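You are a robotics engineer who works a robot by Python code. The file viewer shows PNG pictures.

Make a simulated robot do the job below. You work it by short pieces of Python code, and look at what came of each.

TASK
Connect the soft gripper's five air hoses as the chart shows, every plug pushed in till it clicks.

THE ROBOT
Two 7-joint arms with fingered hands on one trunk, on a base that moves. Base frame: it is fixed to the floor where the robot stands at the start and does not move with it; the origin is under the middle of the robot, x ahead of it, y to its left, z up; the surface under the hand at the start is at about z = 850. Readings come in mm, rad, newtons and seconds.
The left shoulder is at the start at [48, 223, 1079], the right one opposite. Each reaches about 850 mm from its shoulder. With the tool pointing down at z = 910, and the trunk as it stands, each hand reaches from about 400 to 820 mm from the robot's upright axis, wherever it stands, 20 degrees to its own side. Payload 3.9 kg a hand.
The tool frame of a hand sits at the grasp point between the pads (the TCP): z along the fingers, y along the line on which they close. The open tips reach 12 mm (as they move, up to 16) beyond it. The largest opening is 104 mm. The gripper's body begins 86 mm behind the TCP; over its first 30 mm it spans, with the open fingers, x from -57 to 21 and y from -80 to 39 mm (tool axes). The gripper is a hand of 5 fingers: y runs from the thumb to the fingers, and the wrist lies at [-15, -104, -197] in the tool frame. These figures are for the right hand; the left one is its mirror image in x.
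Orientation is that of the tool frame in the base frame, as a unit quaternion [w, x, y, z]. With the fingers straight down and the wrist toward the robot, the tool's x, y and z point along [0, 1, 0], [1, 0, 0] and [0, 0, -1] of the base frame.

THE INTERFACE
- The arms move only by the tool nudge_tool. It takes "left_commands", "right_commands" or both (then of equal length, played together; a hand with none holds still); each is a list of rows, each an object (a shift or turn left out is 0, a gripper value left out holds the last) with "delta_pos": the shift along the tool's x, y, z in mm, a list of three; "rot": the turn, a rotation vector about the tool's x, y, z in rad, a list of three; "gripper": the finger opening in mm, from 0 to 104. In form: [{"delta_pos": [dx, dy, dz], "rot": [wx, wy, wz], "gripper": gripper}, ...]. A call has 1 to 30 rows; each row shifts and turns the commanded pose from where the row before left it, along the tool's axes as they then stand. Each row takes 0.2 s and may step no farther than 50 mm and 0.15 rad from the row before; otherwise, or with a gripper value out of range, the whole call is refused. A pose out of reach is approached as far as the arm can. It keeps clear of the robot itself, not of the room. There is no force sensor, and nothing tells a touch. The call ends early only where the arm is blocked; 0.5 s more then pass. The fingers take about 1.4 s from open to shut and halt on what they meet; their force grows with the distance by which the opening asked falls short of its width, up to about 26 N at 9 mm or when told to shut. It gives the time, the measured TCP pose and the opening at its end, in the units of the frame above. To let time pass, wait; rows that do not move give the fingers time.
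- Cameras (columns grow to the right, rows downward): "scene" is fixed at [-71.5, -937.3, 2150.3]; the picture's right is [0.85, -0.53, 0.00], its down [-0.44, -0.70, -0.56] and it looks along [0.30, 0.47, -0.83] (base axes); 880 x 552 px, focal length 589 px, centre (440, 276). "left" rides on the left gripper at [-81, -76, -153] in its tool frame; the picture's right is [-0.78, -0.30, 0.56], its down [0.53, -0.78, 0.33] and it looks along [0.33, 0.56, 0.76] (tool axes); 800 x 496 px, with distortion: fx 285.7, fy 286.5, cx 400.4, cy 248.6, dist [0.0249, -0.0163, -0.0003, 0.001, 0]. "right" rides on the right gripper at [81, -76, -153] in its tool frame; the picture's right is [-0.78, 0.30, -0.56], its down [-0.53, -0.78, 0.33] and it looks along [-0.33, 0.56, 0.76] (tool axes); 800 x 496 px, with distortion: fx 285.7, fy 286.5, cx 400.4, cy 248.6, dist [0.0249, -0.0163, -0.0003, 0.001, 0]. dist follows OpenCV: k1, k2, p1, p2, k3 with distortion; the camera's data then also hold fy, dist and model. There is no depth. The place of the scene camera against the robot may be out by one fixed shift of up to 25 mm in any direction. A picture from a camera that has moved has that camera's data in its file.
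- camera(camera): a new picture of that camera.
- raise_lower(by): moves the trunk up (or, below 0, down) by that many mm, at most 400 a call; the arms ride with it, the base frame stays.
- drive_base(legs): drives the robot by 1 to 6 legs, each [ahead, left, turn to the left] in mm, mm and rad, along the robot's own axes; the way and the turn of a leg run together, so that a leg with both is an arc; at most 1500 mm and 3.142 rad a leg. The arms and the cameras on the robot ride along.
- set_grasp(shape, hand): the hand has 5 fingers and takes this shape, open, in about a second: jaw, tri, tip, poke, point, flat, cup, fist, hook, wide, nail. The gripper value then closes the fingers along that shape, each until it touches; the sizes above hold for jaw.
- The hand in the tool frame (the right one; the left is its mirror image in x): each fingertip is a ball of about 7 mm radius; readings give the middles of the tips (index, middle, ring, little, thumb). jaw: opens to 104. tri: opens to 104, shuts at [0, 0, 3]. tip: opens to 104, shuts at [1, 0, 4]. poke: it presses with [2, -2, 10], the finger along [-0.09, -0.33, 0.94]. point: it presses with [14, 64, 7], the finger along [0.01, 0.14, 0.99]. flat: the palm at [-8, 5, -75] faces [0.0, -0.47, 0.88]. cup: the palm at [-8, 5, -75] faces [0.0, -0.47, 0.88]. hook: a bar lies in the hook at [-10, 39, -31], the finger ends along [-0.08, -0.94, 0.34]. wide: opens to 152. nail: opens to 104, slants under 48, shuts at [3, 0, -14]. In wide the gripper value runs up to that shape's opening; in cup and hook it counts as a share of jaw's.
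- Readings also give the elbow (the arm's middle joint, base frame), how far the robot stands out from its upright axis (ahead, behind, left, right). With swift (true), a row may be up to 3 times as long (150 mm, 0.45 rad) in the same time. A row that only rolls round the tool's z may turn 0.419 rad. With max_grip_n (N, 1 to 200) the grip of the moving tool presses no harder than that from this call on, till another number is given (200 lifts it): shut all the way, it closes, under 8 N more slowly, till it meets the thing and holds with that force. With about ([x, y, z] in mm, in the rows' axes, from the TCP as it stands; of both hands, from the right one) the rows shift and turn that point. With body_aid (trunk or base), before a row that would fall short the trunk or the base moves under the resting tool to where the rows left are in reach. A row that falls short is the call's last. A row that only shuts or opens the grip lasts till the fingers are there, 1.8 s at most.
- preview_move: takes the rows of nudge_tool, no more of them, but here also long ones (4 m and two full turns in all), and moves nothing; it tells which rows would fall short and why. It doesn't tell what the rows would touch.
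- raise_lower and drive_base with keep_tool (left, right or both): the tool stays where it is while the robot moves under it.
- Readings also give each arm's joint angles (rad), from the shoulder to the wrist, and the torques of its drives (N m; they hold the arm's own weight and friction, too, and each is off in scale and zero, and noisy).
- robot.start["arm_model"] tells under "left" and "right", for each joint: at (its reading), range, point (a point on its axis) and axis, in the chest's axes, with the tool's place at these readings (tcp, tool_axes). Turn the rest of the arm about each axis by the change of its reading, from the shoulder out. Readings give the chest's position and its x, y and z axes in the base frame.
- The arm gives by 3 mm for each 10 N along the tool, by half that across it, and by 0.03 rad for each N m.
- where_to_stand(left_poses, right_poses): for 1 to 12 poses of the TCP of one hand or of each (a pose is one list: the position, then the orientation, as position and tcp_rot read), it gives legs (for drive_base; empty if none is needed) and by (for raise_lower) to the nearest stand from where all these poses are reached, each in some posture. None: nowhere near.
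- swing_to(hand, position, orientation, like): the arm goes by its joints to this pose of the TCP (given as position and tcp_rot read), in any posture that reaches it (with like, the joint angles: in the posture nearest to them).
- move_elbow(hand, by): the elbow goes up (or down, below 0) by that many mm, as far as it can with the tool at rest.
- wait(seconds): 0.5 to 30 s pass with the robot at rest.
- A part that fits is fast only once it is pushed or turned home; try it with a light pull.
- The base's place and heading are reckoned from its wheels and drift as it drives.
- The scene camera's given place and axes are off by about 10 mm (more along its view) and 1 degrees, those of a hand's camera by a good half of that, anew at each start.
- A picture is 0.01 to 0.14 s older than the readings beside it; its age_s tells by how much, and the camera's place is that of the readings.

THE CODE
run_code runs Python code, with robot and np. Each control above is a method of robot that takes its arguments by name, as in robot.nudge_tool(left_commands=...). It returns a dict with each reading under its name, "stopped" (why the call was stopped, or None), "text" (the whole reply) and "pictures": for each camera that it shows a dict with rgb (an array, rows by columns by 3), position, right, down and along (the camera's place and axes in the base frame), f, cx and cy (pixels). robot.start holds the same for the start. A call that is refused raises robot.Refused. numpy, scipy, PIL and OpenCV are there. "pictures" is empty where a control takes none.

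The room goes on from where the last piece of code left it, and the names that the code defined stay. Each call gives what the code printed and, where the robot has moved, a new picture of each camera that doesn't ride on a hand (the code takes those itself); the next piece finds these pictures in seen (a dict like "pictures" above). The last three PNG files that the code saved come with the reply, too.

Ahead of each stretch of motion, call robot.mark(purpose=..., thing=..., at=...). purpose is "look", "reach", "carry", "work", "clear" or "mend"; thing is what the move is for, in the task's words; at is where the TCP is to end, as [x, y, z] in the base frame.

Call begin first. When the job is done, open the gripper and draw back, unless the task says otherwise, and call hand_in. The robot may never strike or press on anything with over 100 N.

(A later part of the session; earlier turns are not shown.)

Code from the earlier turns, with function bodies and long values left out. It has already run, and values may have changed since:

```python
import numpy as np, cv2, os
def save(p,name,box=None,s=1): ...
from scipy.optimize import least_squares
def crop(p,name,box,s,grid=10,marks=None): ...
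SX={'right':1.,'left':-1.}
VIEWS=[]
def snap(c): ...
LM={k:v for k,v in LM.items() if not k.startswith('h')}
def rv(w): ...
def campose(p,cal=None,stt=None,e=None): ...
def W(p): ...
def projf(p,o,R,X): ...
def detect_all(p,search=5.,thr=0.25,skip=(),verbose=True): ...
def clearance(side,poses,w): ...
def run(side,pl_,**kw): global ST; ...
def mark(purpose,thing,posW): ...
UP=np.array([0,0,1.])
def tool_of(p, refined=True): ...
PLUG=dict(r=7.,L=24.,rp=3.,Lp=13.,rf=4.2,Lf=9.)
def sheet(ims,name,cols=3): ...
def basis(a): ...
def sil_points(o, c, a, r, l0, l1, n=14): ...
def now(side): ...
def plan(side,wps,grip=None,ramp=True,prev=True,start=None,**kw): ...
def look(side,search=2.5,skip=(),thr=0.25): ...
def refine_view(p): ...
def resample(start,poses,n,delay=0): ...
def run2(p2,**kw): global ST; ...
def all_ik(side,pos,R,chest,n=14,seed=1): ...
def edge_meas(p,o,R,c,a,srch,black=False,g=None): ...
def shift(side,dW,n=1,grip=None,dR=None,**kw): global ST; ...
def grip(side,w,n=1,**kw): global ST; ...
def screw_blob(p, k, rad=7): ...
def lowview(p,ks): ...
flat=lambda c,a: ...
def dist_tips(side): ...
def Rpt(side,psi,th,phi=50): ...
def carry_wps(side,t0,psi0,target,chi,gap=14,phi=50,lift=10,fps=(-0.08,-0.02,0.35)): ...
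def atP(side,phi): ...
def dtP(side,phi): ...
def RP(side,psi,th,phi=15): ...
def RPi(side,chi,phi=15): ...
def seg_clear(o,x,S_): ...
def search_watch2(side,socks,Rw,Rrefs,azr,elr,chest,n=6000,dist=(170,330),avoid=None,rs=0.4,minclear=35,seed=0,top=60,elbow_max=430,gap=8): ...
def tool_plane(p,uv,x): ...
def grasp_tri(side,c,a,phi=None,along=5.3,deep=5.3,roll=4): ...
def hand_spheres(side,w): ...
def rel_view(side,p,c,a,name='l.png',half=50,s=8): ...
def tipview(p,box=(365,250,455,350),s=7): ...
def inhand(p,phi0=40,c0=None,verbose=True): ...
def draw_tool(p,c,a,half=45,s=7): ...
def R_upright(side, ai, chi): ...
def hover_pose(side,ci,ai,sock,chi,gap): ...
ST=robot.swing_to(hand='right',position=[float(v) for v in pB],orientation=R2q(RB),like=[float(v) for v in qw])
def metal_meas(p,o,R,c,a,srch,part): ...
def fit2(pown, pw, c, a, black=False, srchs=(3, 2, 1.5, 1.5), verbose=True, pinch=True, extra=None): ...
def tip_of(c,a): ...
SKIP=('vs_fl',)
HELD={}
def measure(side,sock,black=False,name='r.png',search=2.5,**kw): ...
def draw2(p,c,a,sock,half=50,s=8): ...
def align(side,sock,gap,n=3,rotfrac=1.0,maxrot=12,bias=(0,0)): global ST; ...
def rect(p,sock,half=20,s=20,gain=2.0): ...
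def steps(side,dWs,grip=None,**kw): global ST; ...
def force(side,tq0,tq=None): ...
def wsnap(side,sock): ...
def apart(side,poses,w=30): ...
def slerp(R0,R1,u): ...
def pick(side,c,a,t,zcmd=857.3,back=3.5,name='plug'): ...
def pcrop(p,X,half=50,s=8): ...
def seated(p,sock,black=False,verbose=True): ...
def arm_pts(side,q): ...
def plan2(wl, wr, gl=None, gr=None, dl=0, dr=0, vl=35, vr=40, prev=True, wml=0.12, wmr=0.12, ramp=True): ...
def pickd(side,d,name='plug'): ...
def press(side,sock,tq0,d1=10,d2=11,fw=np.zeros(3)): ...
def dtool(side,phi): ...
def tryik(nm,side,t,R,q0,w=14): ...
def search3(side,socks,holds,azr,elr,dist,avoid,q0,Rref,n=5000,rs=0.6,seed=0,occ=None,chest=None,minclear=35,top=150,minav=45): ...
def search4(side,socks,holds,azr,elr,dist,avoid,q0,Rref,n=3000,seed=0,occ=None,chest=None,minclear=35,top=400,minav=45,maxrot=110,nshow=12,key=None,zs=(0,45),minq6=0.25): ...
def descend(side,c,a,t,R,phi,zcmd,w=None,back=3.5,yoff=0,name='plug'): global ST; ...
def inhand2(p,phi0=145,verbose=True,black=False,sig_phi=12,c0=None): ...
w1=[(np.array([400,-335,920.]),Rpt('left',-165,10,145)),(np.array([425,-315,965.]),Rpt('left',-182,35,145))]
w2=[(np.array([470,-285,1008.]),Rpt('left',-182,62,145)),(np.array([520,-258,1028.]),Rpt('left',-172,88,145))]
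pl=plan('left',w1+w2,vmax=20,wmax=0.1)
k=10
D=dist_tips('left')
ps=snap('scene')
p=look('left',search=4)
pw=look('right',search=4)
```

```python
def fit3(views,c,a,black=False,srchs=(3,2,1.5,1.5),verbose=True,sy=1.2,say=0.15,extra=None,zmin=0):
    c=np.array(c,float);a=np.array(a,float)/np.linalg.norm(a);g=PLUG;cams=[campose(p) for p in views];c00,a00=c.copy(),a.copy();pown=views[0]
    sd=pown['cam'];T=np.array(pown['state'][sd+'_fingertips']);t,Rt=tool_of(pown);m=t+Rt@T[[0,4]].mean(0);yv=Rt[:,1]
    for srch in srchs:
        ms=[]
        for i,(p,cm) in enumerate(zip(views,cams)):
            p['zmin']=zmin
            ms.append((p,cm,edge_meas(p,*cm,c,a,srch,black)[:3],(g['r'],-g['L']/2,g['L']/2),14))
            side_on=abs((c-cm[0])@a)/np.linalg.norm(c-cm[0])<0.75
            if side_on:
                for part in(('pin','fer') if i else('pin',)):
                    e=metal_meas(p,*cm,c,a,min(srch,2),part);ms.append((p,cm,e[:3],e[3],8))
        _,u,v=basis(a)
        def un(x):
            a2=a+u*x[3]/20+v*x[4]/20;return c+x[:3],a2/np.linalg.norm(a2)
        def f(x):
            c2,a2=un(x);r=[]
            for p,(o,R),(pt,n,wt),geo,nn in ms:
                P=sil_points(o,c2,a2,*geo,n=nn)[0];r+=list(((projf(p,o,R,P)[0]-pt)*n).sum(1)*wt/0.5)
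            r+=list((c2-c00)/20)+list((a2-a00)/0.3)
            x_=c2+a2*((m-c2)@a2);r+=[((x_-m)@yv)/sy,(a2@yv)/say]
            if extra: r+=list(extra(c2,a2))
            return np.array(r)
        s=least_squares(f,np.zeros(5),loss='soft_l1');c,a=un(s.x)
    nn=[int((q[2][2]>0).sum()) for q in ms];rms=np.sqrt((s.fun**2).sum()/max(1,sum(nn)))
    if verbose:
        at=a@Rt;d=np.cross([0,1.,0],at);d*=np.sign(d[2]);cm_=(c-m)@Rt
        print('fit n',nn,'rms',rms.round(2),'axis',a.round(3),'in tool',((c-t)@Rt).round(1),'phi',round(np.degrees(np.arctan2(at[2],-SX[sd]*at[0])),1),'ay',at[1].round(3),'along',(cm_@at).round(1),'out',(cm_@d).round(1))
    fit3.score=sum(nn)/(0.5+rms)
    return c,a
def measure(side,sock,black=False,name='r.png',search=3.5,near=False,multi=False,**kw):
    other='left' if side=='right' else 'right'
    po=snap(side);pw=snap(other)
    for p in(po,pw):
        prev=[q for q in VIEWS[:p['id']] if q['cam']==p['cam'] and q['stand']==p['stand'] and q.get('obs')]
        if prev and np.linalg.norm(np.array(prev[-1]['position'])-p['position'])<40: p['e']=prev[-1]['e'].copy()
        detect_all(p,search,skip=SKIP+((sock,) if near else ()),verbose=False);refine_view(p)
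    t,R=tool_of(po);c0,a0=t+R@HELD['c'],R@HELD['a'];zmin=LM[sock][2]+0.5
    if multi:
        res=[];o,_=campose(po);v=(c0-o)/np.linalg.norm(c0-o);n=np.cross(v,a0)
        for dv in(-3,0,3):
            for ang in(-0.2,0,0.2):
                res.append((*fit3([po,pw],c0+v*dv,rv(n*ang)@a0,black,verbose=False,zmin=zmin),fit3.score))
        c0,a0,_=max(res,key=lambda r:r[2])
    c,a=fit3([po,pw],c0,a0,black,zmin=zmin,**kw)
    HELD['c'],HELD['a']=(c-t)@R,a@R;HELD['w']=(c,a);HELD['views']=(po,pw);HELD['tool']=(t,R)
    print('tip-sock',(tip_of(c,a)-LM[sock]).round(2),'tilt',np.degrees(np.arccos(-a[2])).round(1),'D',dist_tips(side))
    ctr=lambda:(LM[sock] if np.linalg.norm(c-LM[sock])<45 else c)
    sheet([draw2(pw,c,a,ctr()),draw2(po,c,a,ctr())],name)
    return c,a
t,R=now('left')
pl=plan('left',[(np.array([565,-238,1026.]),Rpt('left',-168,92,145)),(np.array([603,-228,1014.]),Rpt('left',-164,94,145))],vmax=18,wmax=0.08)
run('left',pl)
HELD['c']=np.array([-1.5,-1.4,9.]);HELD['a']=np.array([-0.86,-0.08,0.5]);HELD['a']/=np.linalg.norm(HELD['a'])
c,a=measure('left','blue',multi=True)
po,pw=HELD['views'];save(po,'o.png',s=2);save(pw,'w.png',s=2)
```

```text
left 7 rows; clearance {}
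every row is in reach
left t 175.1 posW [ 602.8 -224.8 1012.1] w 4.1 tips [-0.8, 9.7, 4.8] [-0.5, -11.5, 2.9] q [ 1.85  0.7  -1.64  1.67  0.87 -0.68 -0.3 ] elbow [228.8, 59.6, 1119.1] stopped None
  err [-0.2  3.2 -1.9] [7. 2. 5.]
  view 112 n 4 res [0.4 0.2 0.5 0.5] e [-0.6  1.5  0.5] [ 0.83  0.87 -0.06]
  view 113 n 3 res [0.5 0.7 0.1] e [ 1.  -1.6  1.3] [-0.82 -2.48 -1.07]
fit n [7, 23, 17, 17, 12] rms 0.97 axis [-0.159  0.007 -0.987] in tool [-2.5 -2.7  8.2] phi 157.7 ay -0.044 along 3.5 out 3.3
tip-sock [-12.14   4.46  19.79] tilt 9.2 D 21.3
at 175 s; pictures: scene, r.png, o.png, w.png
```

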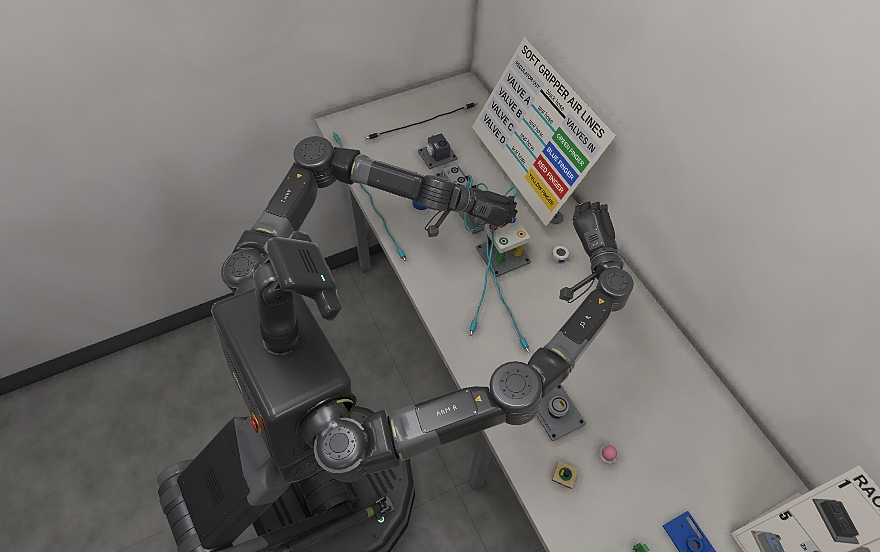

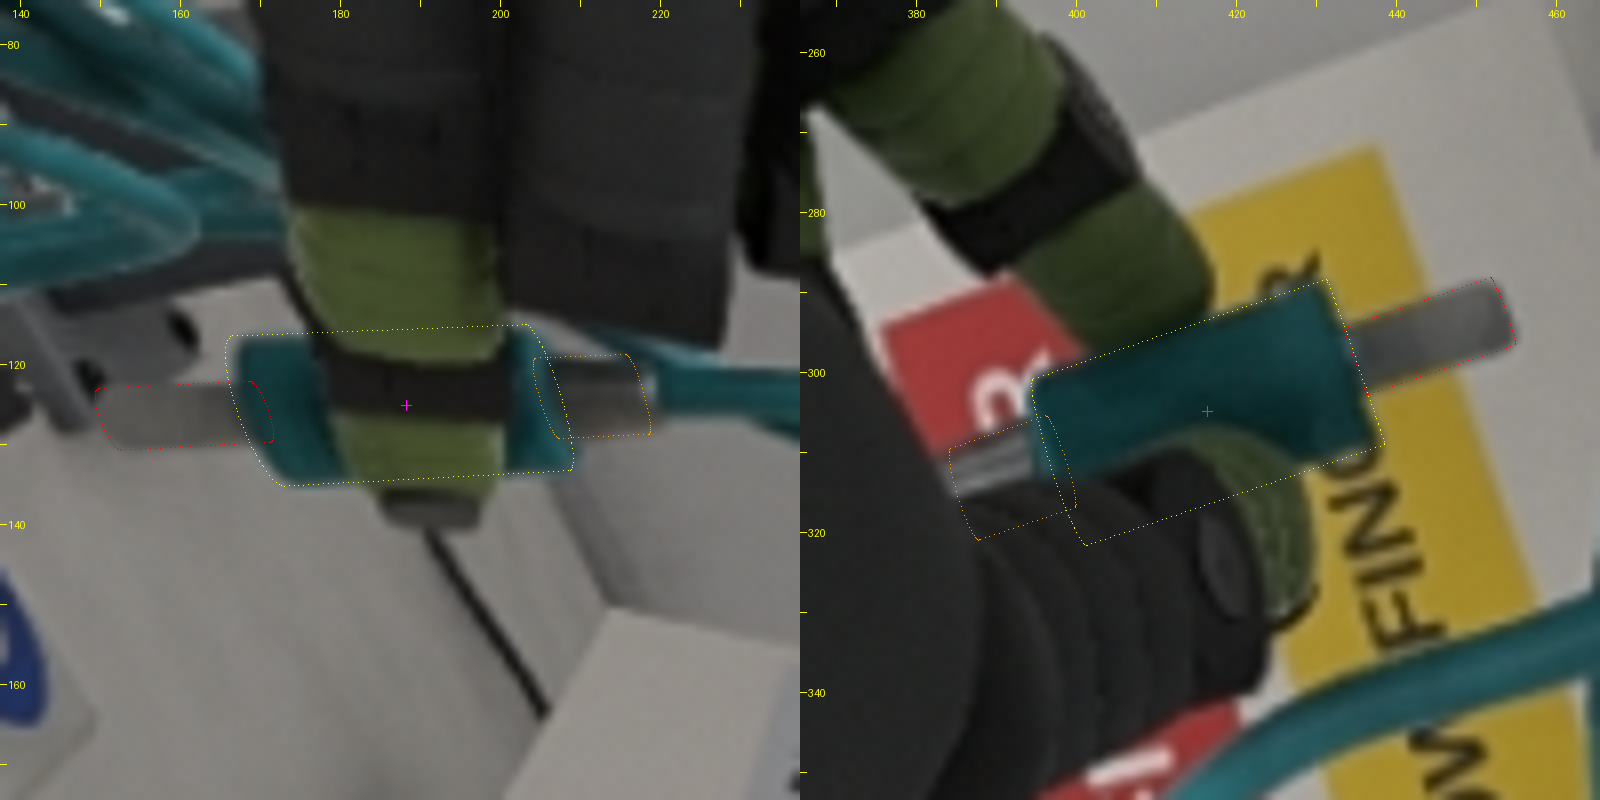

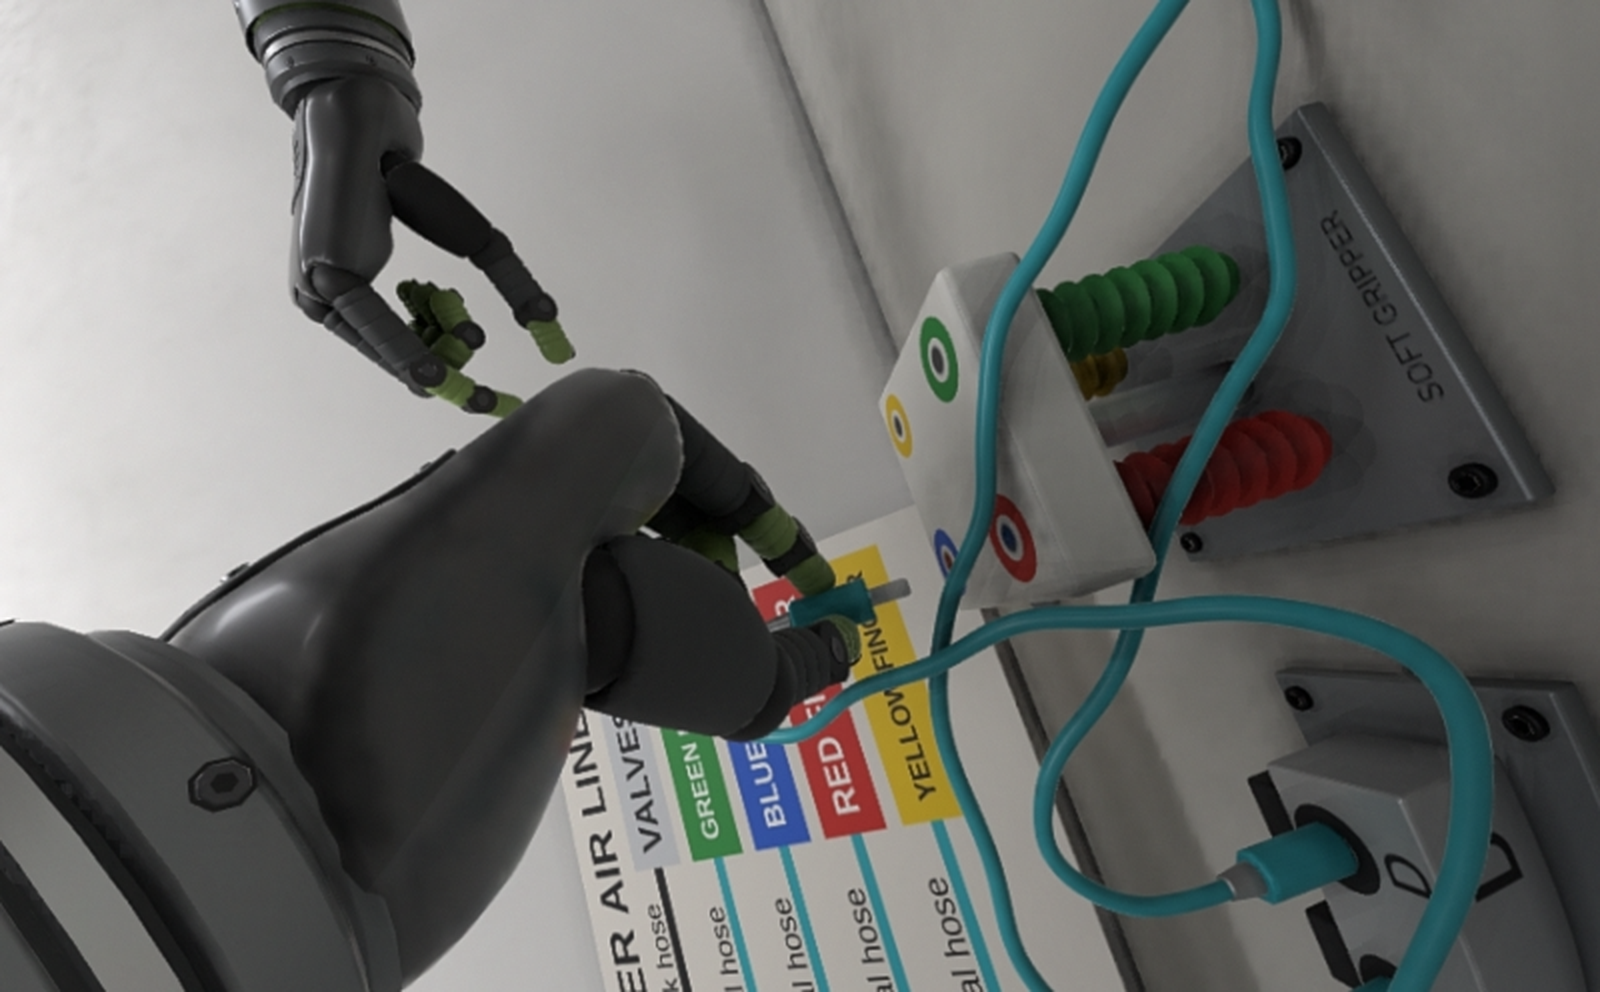

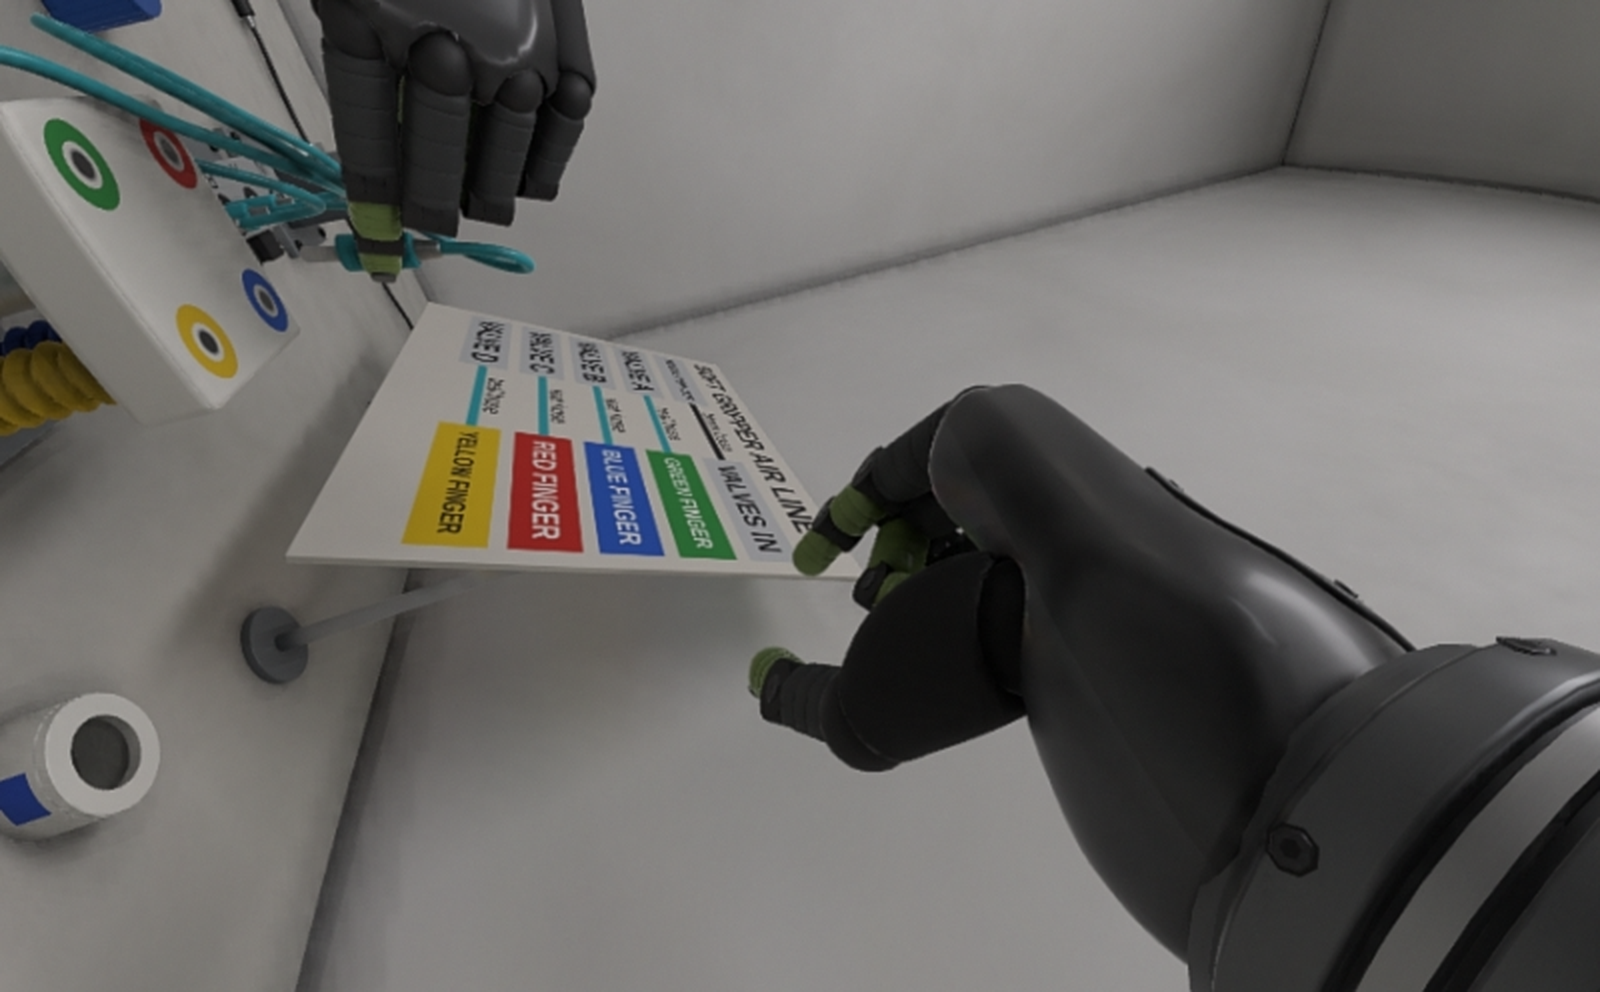

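```python
ph,Rh=hover_pose('left',HELD['c'],HELD['a'],'blue',18,6)
print(clearance('left',[(ph-UP*22,Rh)],14))
t,R=HELD['tool']
pl=plan('left',[(t+(ph-t)*[0.7,0.7,0.35],slerp(R,Rh,0.7)),(ph,Rh)],vmax=10,wmax=0.06,start=(t,R))
run('left',pl)
c,a=measure('left','blue',near=True);tq0=ST['left_joint torques']
po,pw=HELD['views'];save(po,'o.png',s=2);rect(pw,'blue',gain=1.3).save('w.png')
```

```text
{'stand': (4.9, 0, 1)}
left 5 rows; clearance {'stand': (27.2, 4, 1)}
every row is in reach
left t 176.5 posW [ 610.  -229.2  997.6] w 4.1 tips [-0.8, 9.7, 4.8] [-0.5, -11.5, 2.9] q [ 1.7   0.7  -1.56  1.73  0.45 -0.7  -0.09] elbow [230.3, 60.2, 1079.1] stopped None
  err [-0.5  1.4  1.4] [-1. -2.  1.]
  view 115 n 5 res [0.9 0.3 0.4 0.9 0.9] e [0.4 0.9 1. ] [-1.28 -2.63 -1.62]
fit n [4, 12, 23, 20, 9] rms 1.14 axis [ 0.015  0.007 -1.   ] in tool [-2.3 -2.2  9.5] phi 156.9 ay -0.043 along 3.8 out 4.6
tip-sock [ 0.31 -0.86  7.5 ] tilt 1.0 D 21.3
at 177 s; pictures: scene, r.png, o.png, w.png
```

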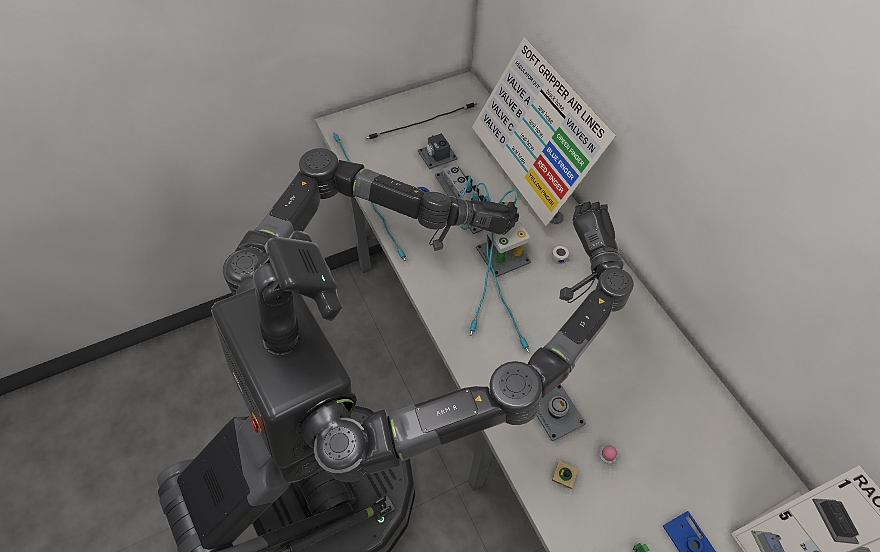

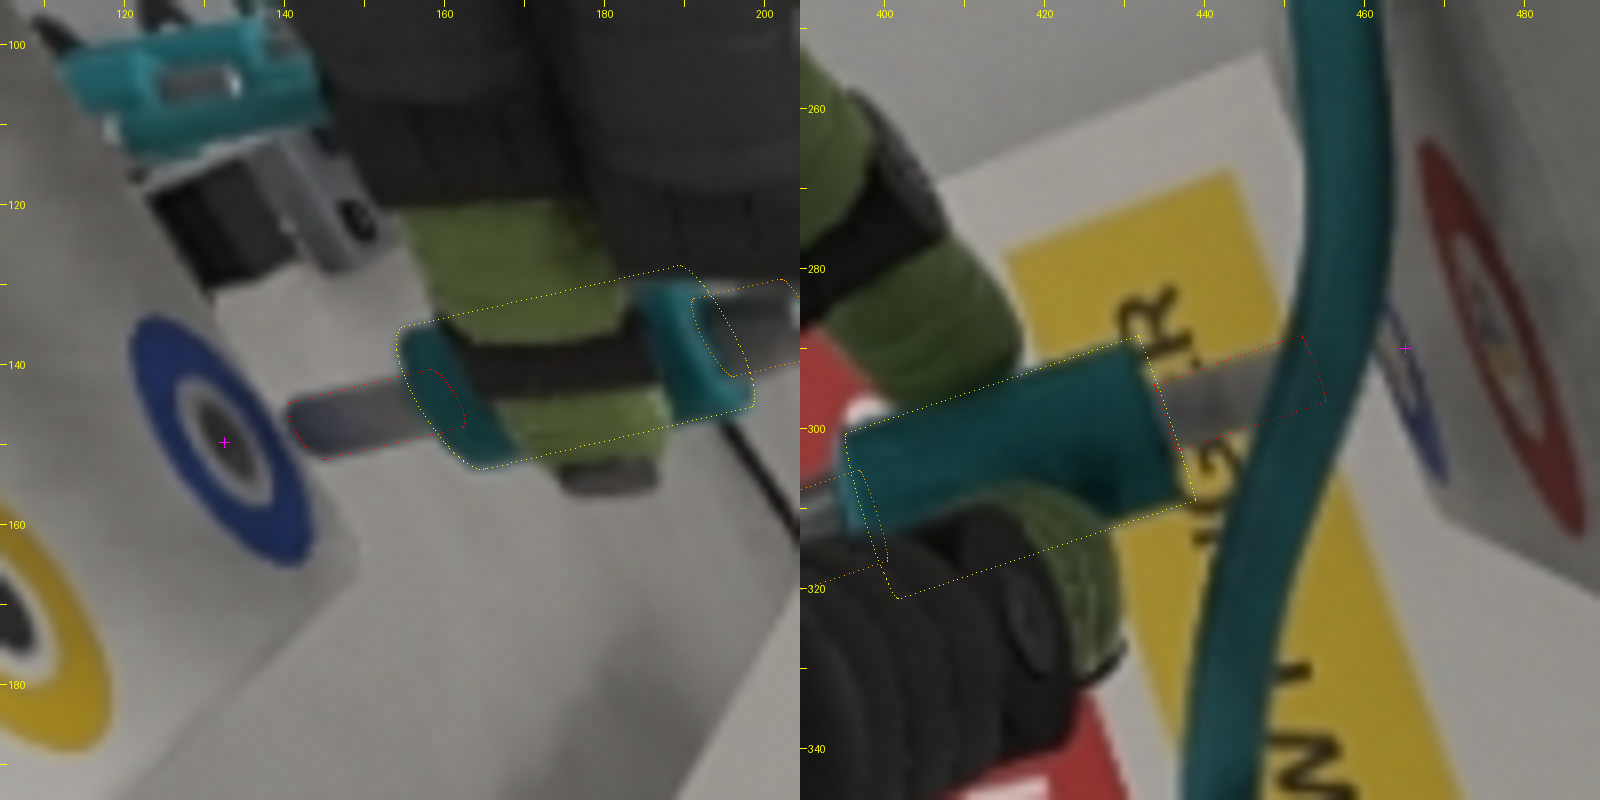

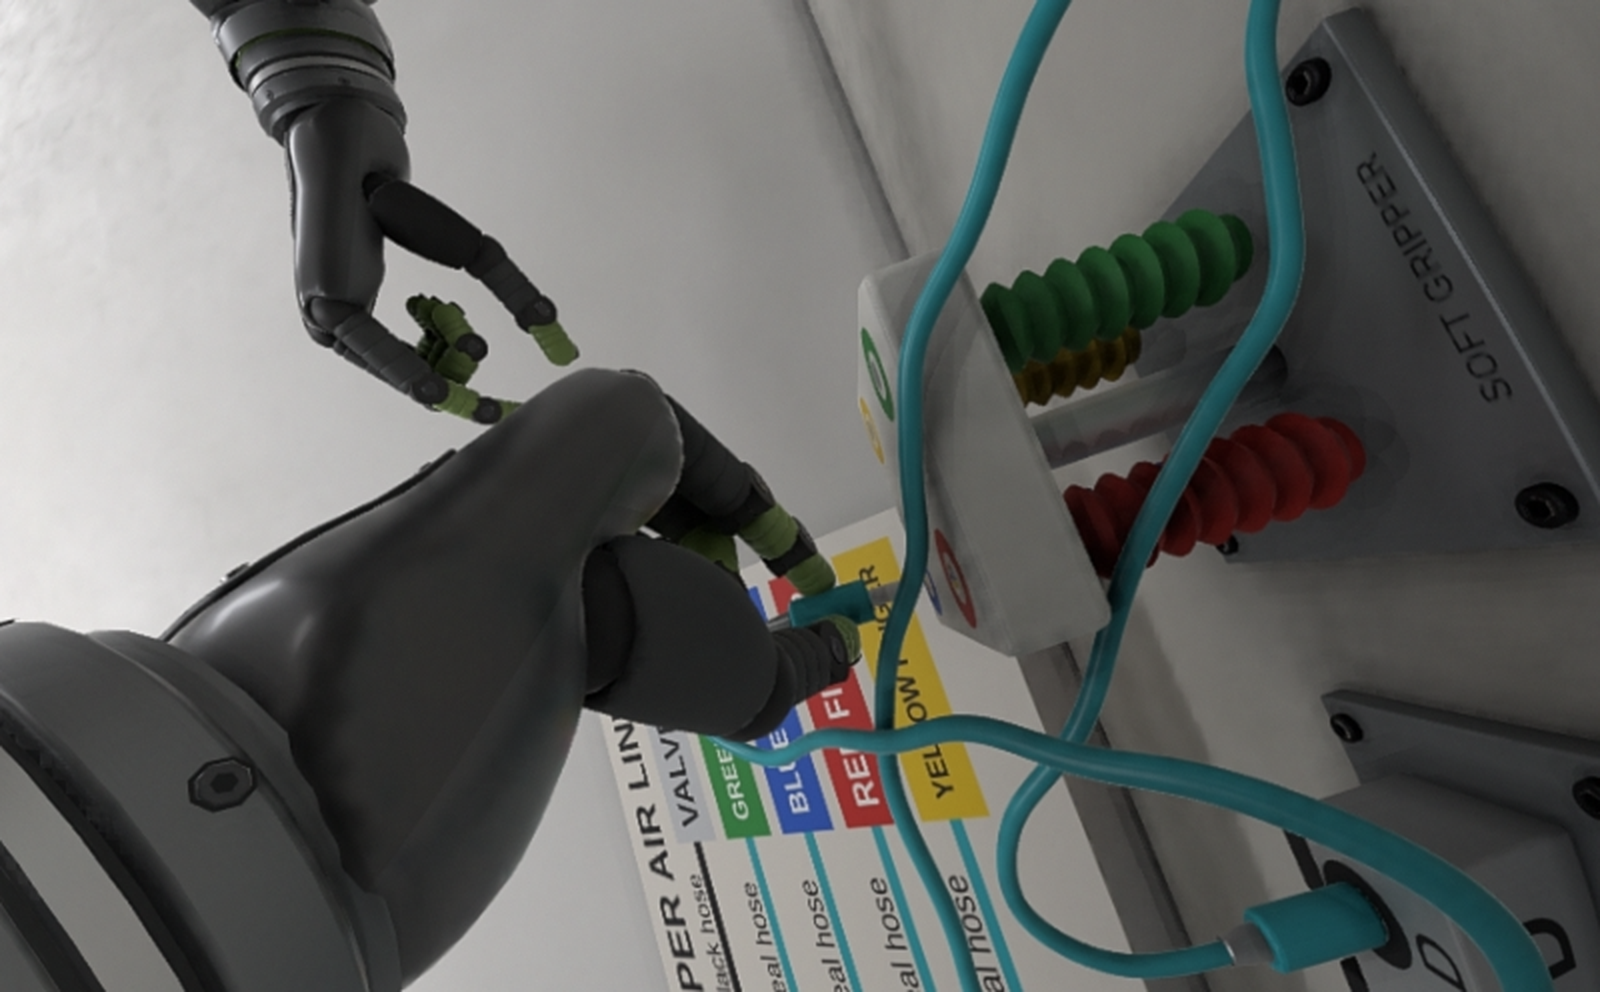

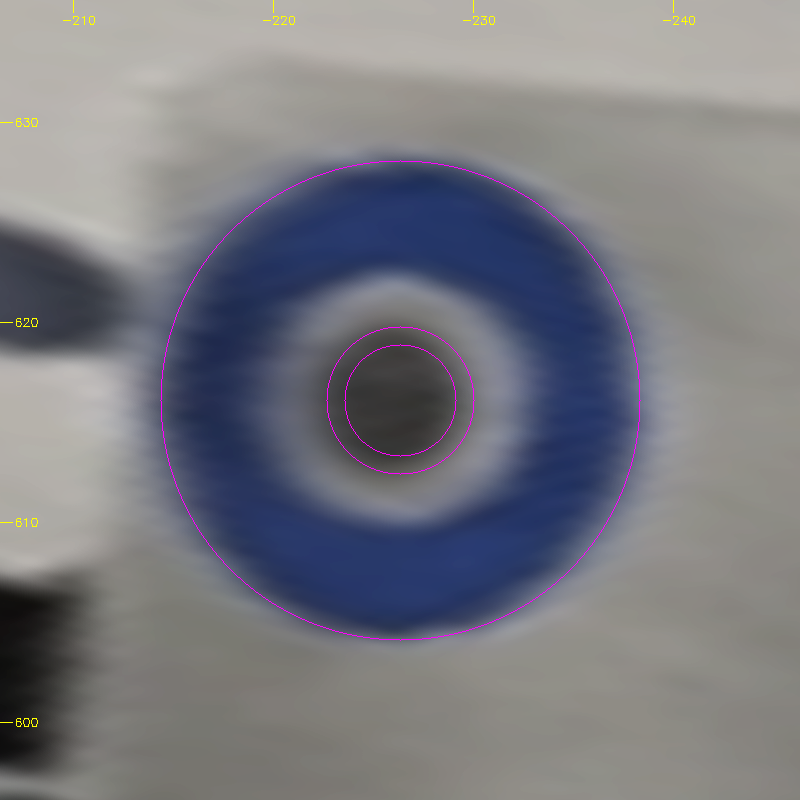

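```python
def ring_blob(p,k,pad=4):
    o,R=campose(p);X=LM[k]
    if o[2]<X[2]+4: return None
    th=np.linspace(0,6.283,72,endpoint=False);cir=np.c_[np.cos(th),np.sin(th),0*th]
    uv=projf(p,o,R,X+12*cir)[0];ui=projf(p,o,R,X+6.3*cir)[0]
    def mom(u):
        m=cv2.moments(u.astype('f4'));return m['m00'],np.array([m['m10'],m['m01']])
    (A1,M1),(A2,M2)=mom(uv),mom(ui);cm=(M1-M2)/(A1-A2);c0=projf(p,o,R,X)[0][0]
    u0,v0=np.floor(uv.min(0)).astype(int)-pad;u1,v1=np.ceil(uv.max(0)).astype(int)+pad
    if u0<0 or v0<0 or u1>799 or v1>495: return None
    U,V=np.meshgrid(np.arange(u0,u1+1),np.arange(v0,v1+1));I=p['rgb'][V,U].astype(float);r,g,b=I[...,0],I[...,1],I[...,2]
    s={'red':r-(g+b)/2-np.abs(g-b),'green':g-np.maximum(r,b),'blue':b-np.maximum(r,g),'yellow':np.minimum(r,g)-b}[k]
    hull=cv2.convexHull(uv.astype('f4'));m=np.array([[cv2.pointPolygonTest(hull,(float(a),float(b_)),True)>-pad for a,b_ in zip(ur,vr)] for ur,vr in zip(U,V)])
    s=np.where(m,s,0);w=np.clip(s-0.25*s.max(),0,None)
    if s.max()<10: return None
    c=np.array([(w*U).sum(),(w*V).sum()])/w.sum();return c0+c-cm
def own_refine(p,rings,screws):
    p['obs']={}
    for k in screws:
        b=screw_blob(p,k)
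        if b is not None: p['obs'][k]=b
    for k in rings:
        b=ring_blob(p,k)
        if b is not None: p['obs'][k]=b
    o,R=campose(p);print({k:(v-projf(p,o,R,LM[k])[0][0]).round(1) for k,v in p['obs'].items()});refine_view(p)
own_refine(po,['red','green','yellow'],['gs_nl','gs_nr','vs_fr'])
c,a=fit3([po,pw],c,a,zmin=LM['blue'][2]+0.5);print((tip_of(c,a)-LM['blue']).round(2))
sheet([draw2(pw,c,a,LM['blue']),draw2(po,c,a,LM['blue'])],'r.png')
```

```text
{'gs_nl': array([-0.4, -1.1]), 'gs_nr': array([-1.6, -2.9]), 'vs_fr': array([-1.1,  0.2]), 'red': array([-2.1,  0.3]), 'green': array([-3.5, -5.3]), 'yellow': array([-2.5, -2.6])}
  view 114 n 6 res [ 1.3  2.8  1.5  9.5 21.9  8.3] e [-0.5  4.2 -0.9] [1.17 0.61 1.79]
fit n [7, 10, 23, 20, 10] rms 1.06 axis [ 0.014  0.009 -1.   ] in tool [-1.8 -2.9  7.6] phi 156.7 ay -0.044 along 2.6 out 2.9
[0.58 0.16 7.06]
at 177 s; pictures: r.png
```

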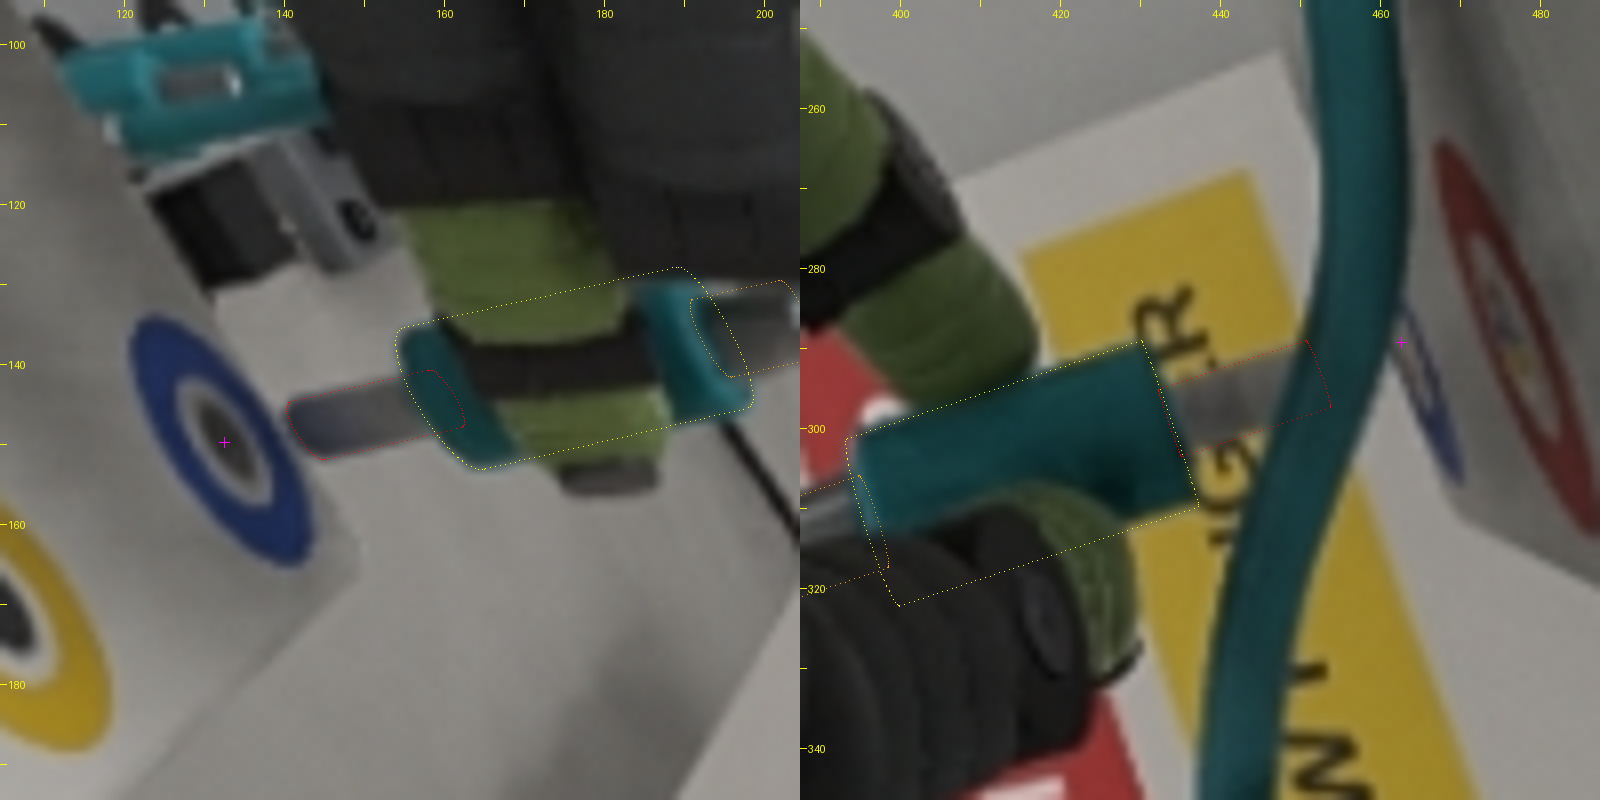

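```python
mark('work','B hose plug into the blue port',LM['blue']+UP*18)
steps('left',[(-0.4,0.4,-3),(0,0,-3)])
c,a=measure('left','blue',near=True);tq0=ST['left_joint torques']
po,pw=HELD['views'];rect(pw,'blue',gain=1.3).save('w.png')
```

```text
left t 177.2 posW [ 609.9 -228.7  992.4] w 4.1 tips [-0.8, 9.7, 4.8] [-0.5, -11.5, 2.9] q [ 1.68  0.7  -1.55  1.73  0.44 -0.7  -0.09] elbow [234.8, 59.2, 1075.5] stopped None
  asked [-0.4  0.4 -6. ] moved [-0.21 -0.25 -6.28] turn [-2. -0. -0.] tq [15.85, 0.42, 7.38, -0.25, -0.74, 0.54, 0.05]
  view 117 n 4 res [1.  0.5 0.5 0.9] e [-0.   0.3  1.3] [-1.27 -2.71 -1.44]
fit n [6, 9, 20, 7, 10] rms 1.37 axis [ 0.012  0.009 -1.   ] in tool [-2.  -2.4  9.1] phi 157.0 ay -0.048 along 3.3 out 4.3
tip-sock [-0.35 -0.84  1.51] tilt 0.8 D 21.3
at 178 s; pictures: scene, r.png, w.png
```

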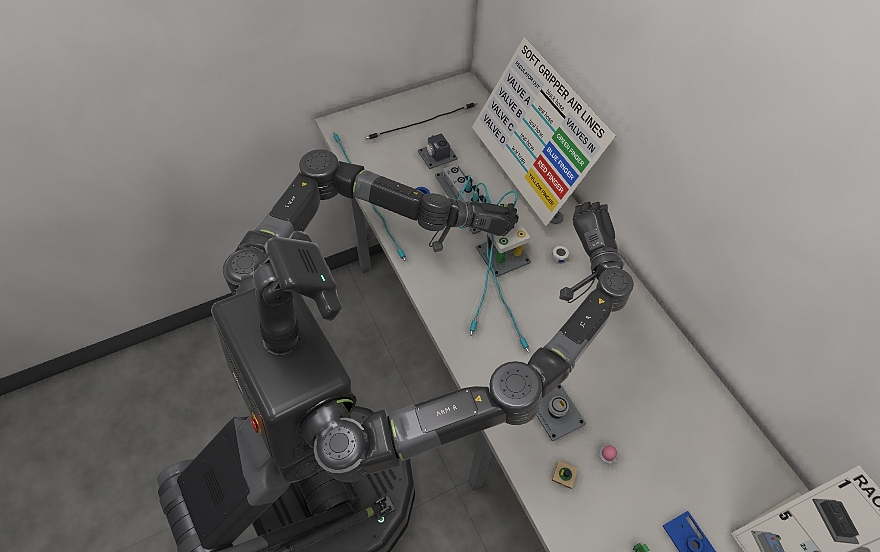

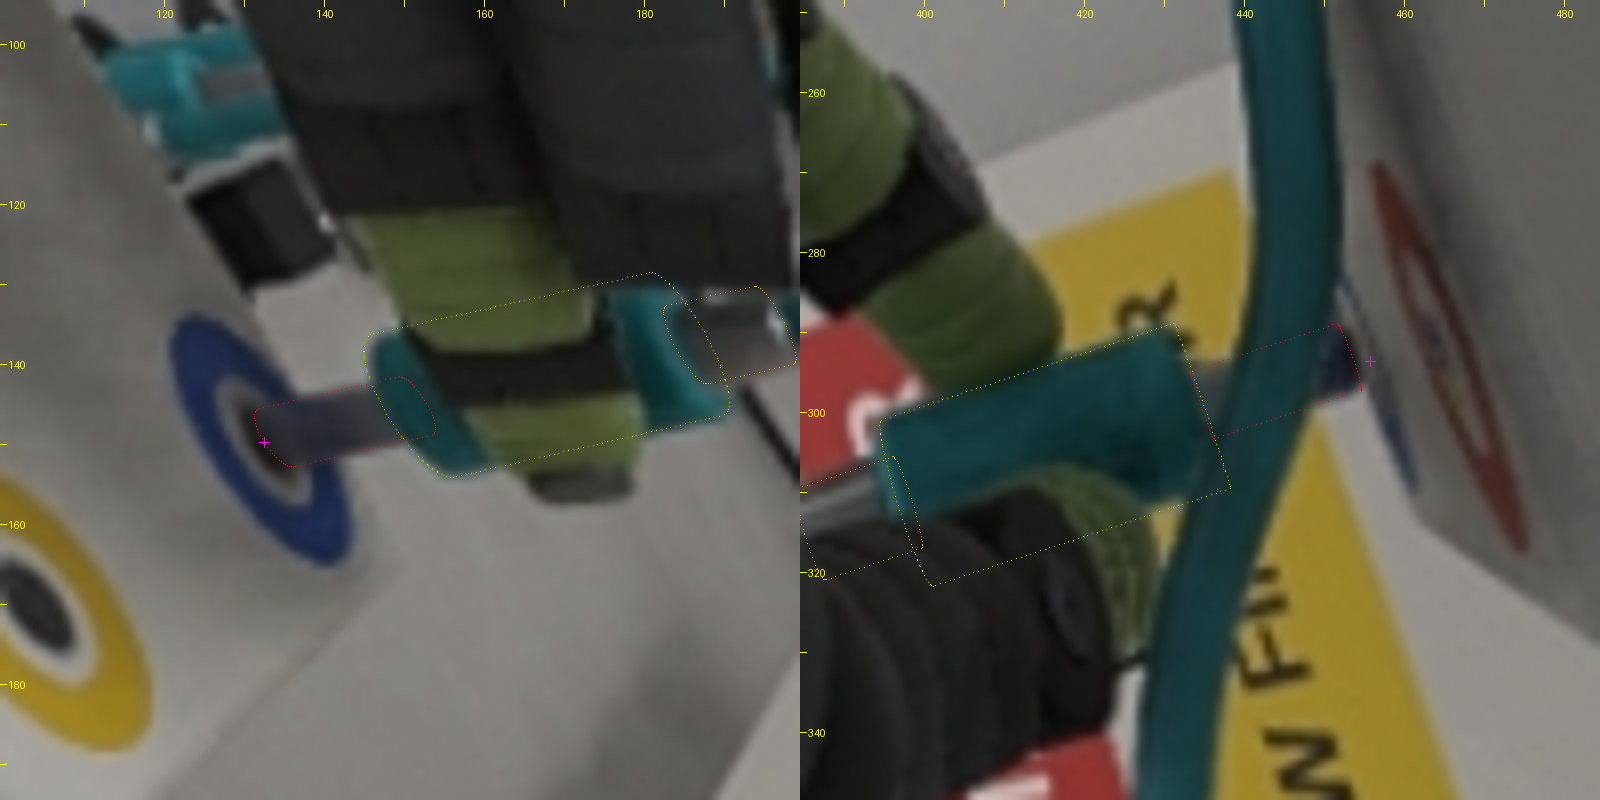

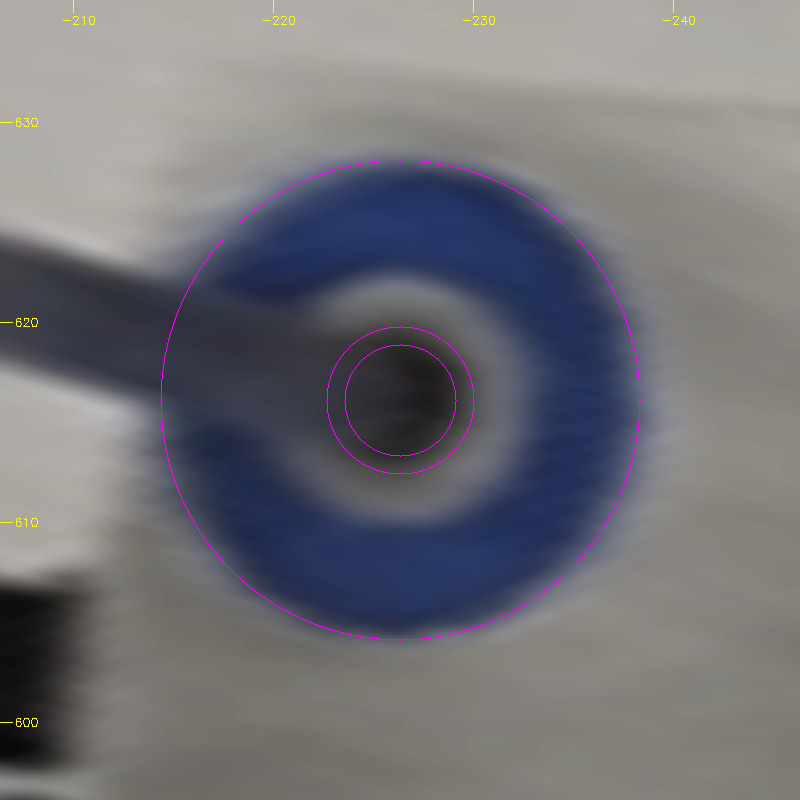

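```python
steps('left',[(0.2,0.3,-2),(0,0,-3),(0,0,-3)])
print(force('left',tq0))
p1=wsnap('right','blue');po=snap('left')
sheet([rect(p1,'blue',gain=1.3),pcrop(p1,LM['blue']+UP*12),pcrop(po,LM['blue']+UP*12)],'w.png')
```

```text
left t 179.1 posW [ 610.3 -228.5  985.7] w 3.6 tips [-0.8, 9.7, 4.8] [-1.2, -11.7, 4.0] q [ 1.66  0.7  -1.55  1.72  0.41 -0.69 -0.08] elbow [233.0, 60.3, 1070.6] stopped None
  asked [ 0.2  0.3 -8. ] moved [ 1.22  1.77 -5.56] turn [-0. -3. -1.] tq [14.06, -0.04, 5.45, -0.64, -0.14, 0.28, 0.14]
(array([-2.3,  0.9,  3.6]), 3.3)
  view 118 n 3 res [0.3 0.1 1.1] e [-0.1  0.3  1.4] [-1.2  -2.18 -2.34]
at 179 s; pictures: scene
```

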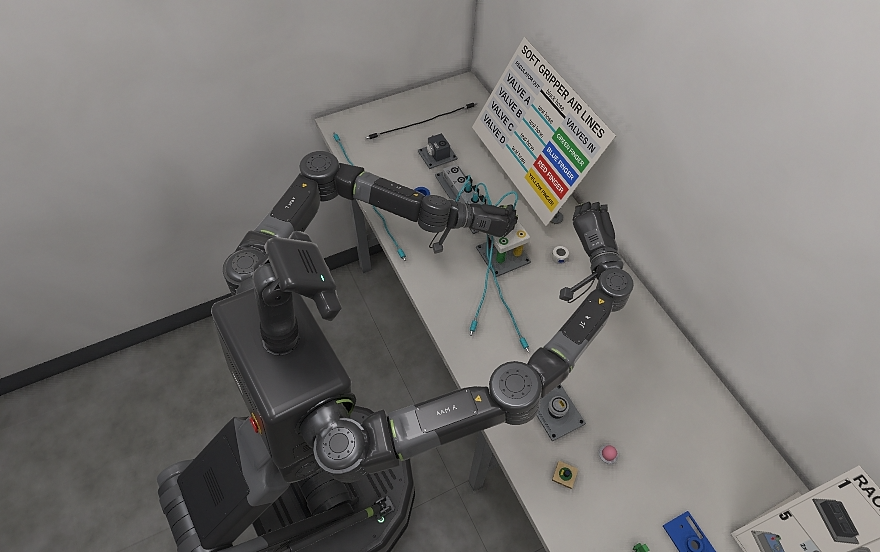

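```python
sheet([pcrop(p1,LM['blue']+UP*12),pcrop(po,LM['blue']+UP*12)],'w.png')
```

```text
at 179 s; pictures: w.png
```

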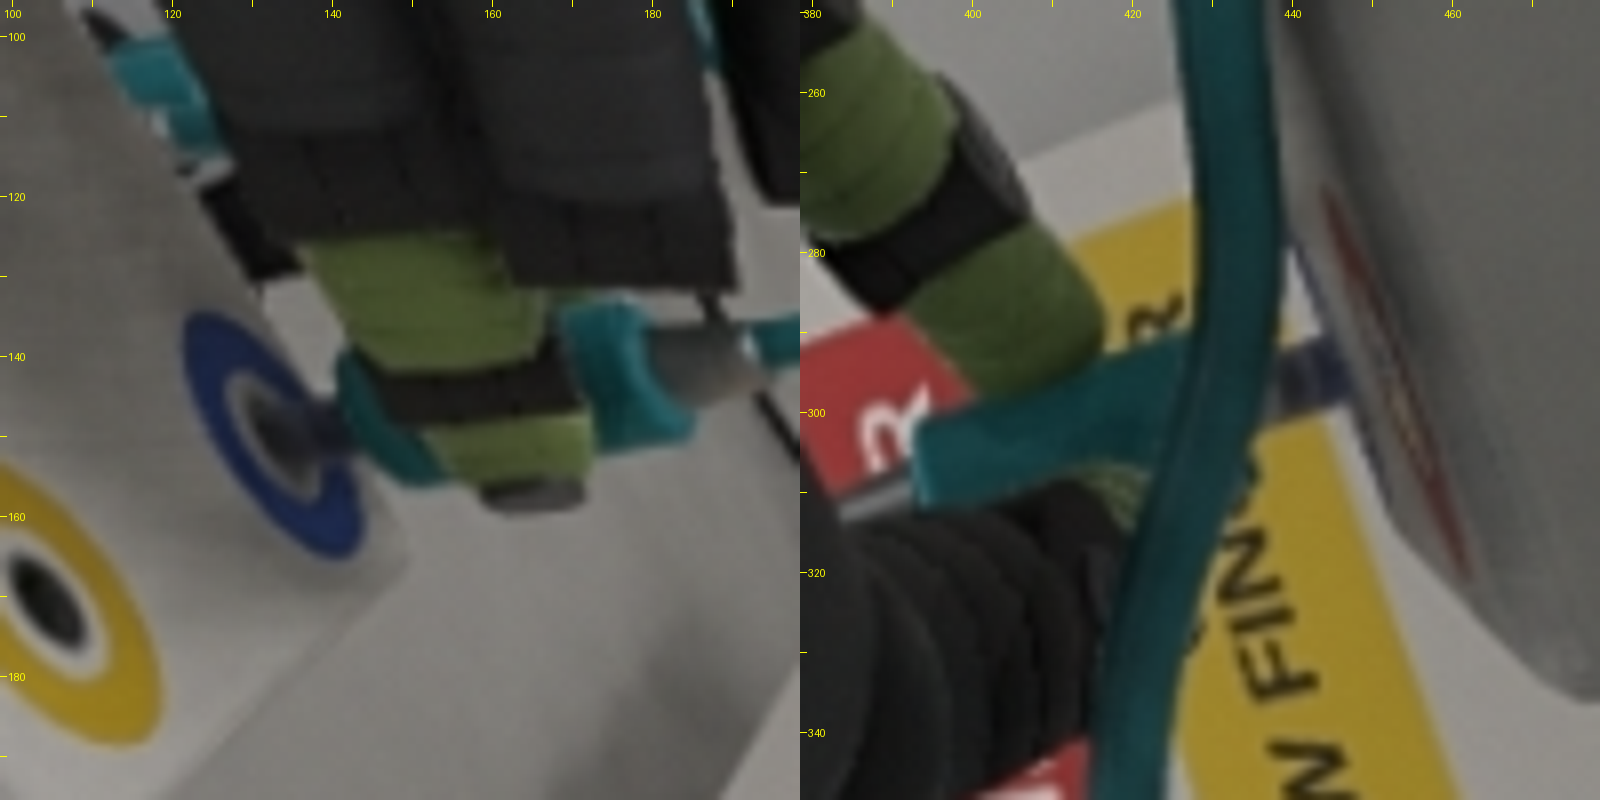

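```python
steps('left',[(-0.8,-0.2,-1.5),(-0.5,0,-2.5),(0,0,-3),(0,0,-3)],max_grip_n=13);print(force('left',tq0),dist_tips('left'))
p1=wsnap('right','blue');po=snap('left')
sheet([pcrop(p1,LM['blue']+UP*12),pcrop(po,LM['blue']+UP*12)],'w.png')
```

```text
left t 180.7 posW [ 606.7 -230.   976.1] w 2.4 tips [-2.0, 5.0, 2.7] [1.7, -6.7, 1.8] q [ 1.63  0.7  -1.54  1.73  0.38 -0.69 -0.06] elbow [231.6, 58.7, 1061.4] stopped None
  asked [ -1.3  -0.2 -10. ] moved [ -3.04  -2.79 -11.34] turn [ 2. -1. -2.] tq [14.03, 1.29, 5.97, -1.83, -0.5, 0.18, 0.08]
(array([-4.3, -0.6,  3.5]), 2.9) 12.3
  view 120 n 2 res [0.3 0.2] e [ 1.5 -2.8  1.6] [-0.7  -1.77 -1.61]
at 181 s; pictures: scene, w.png
```

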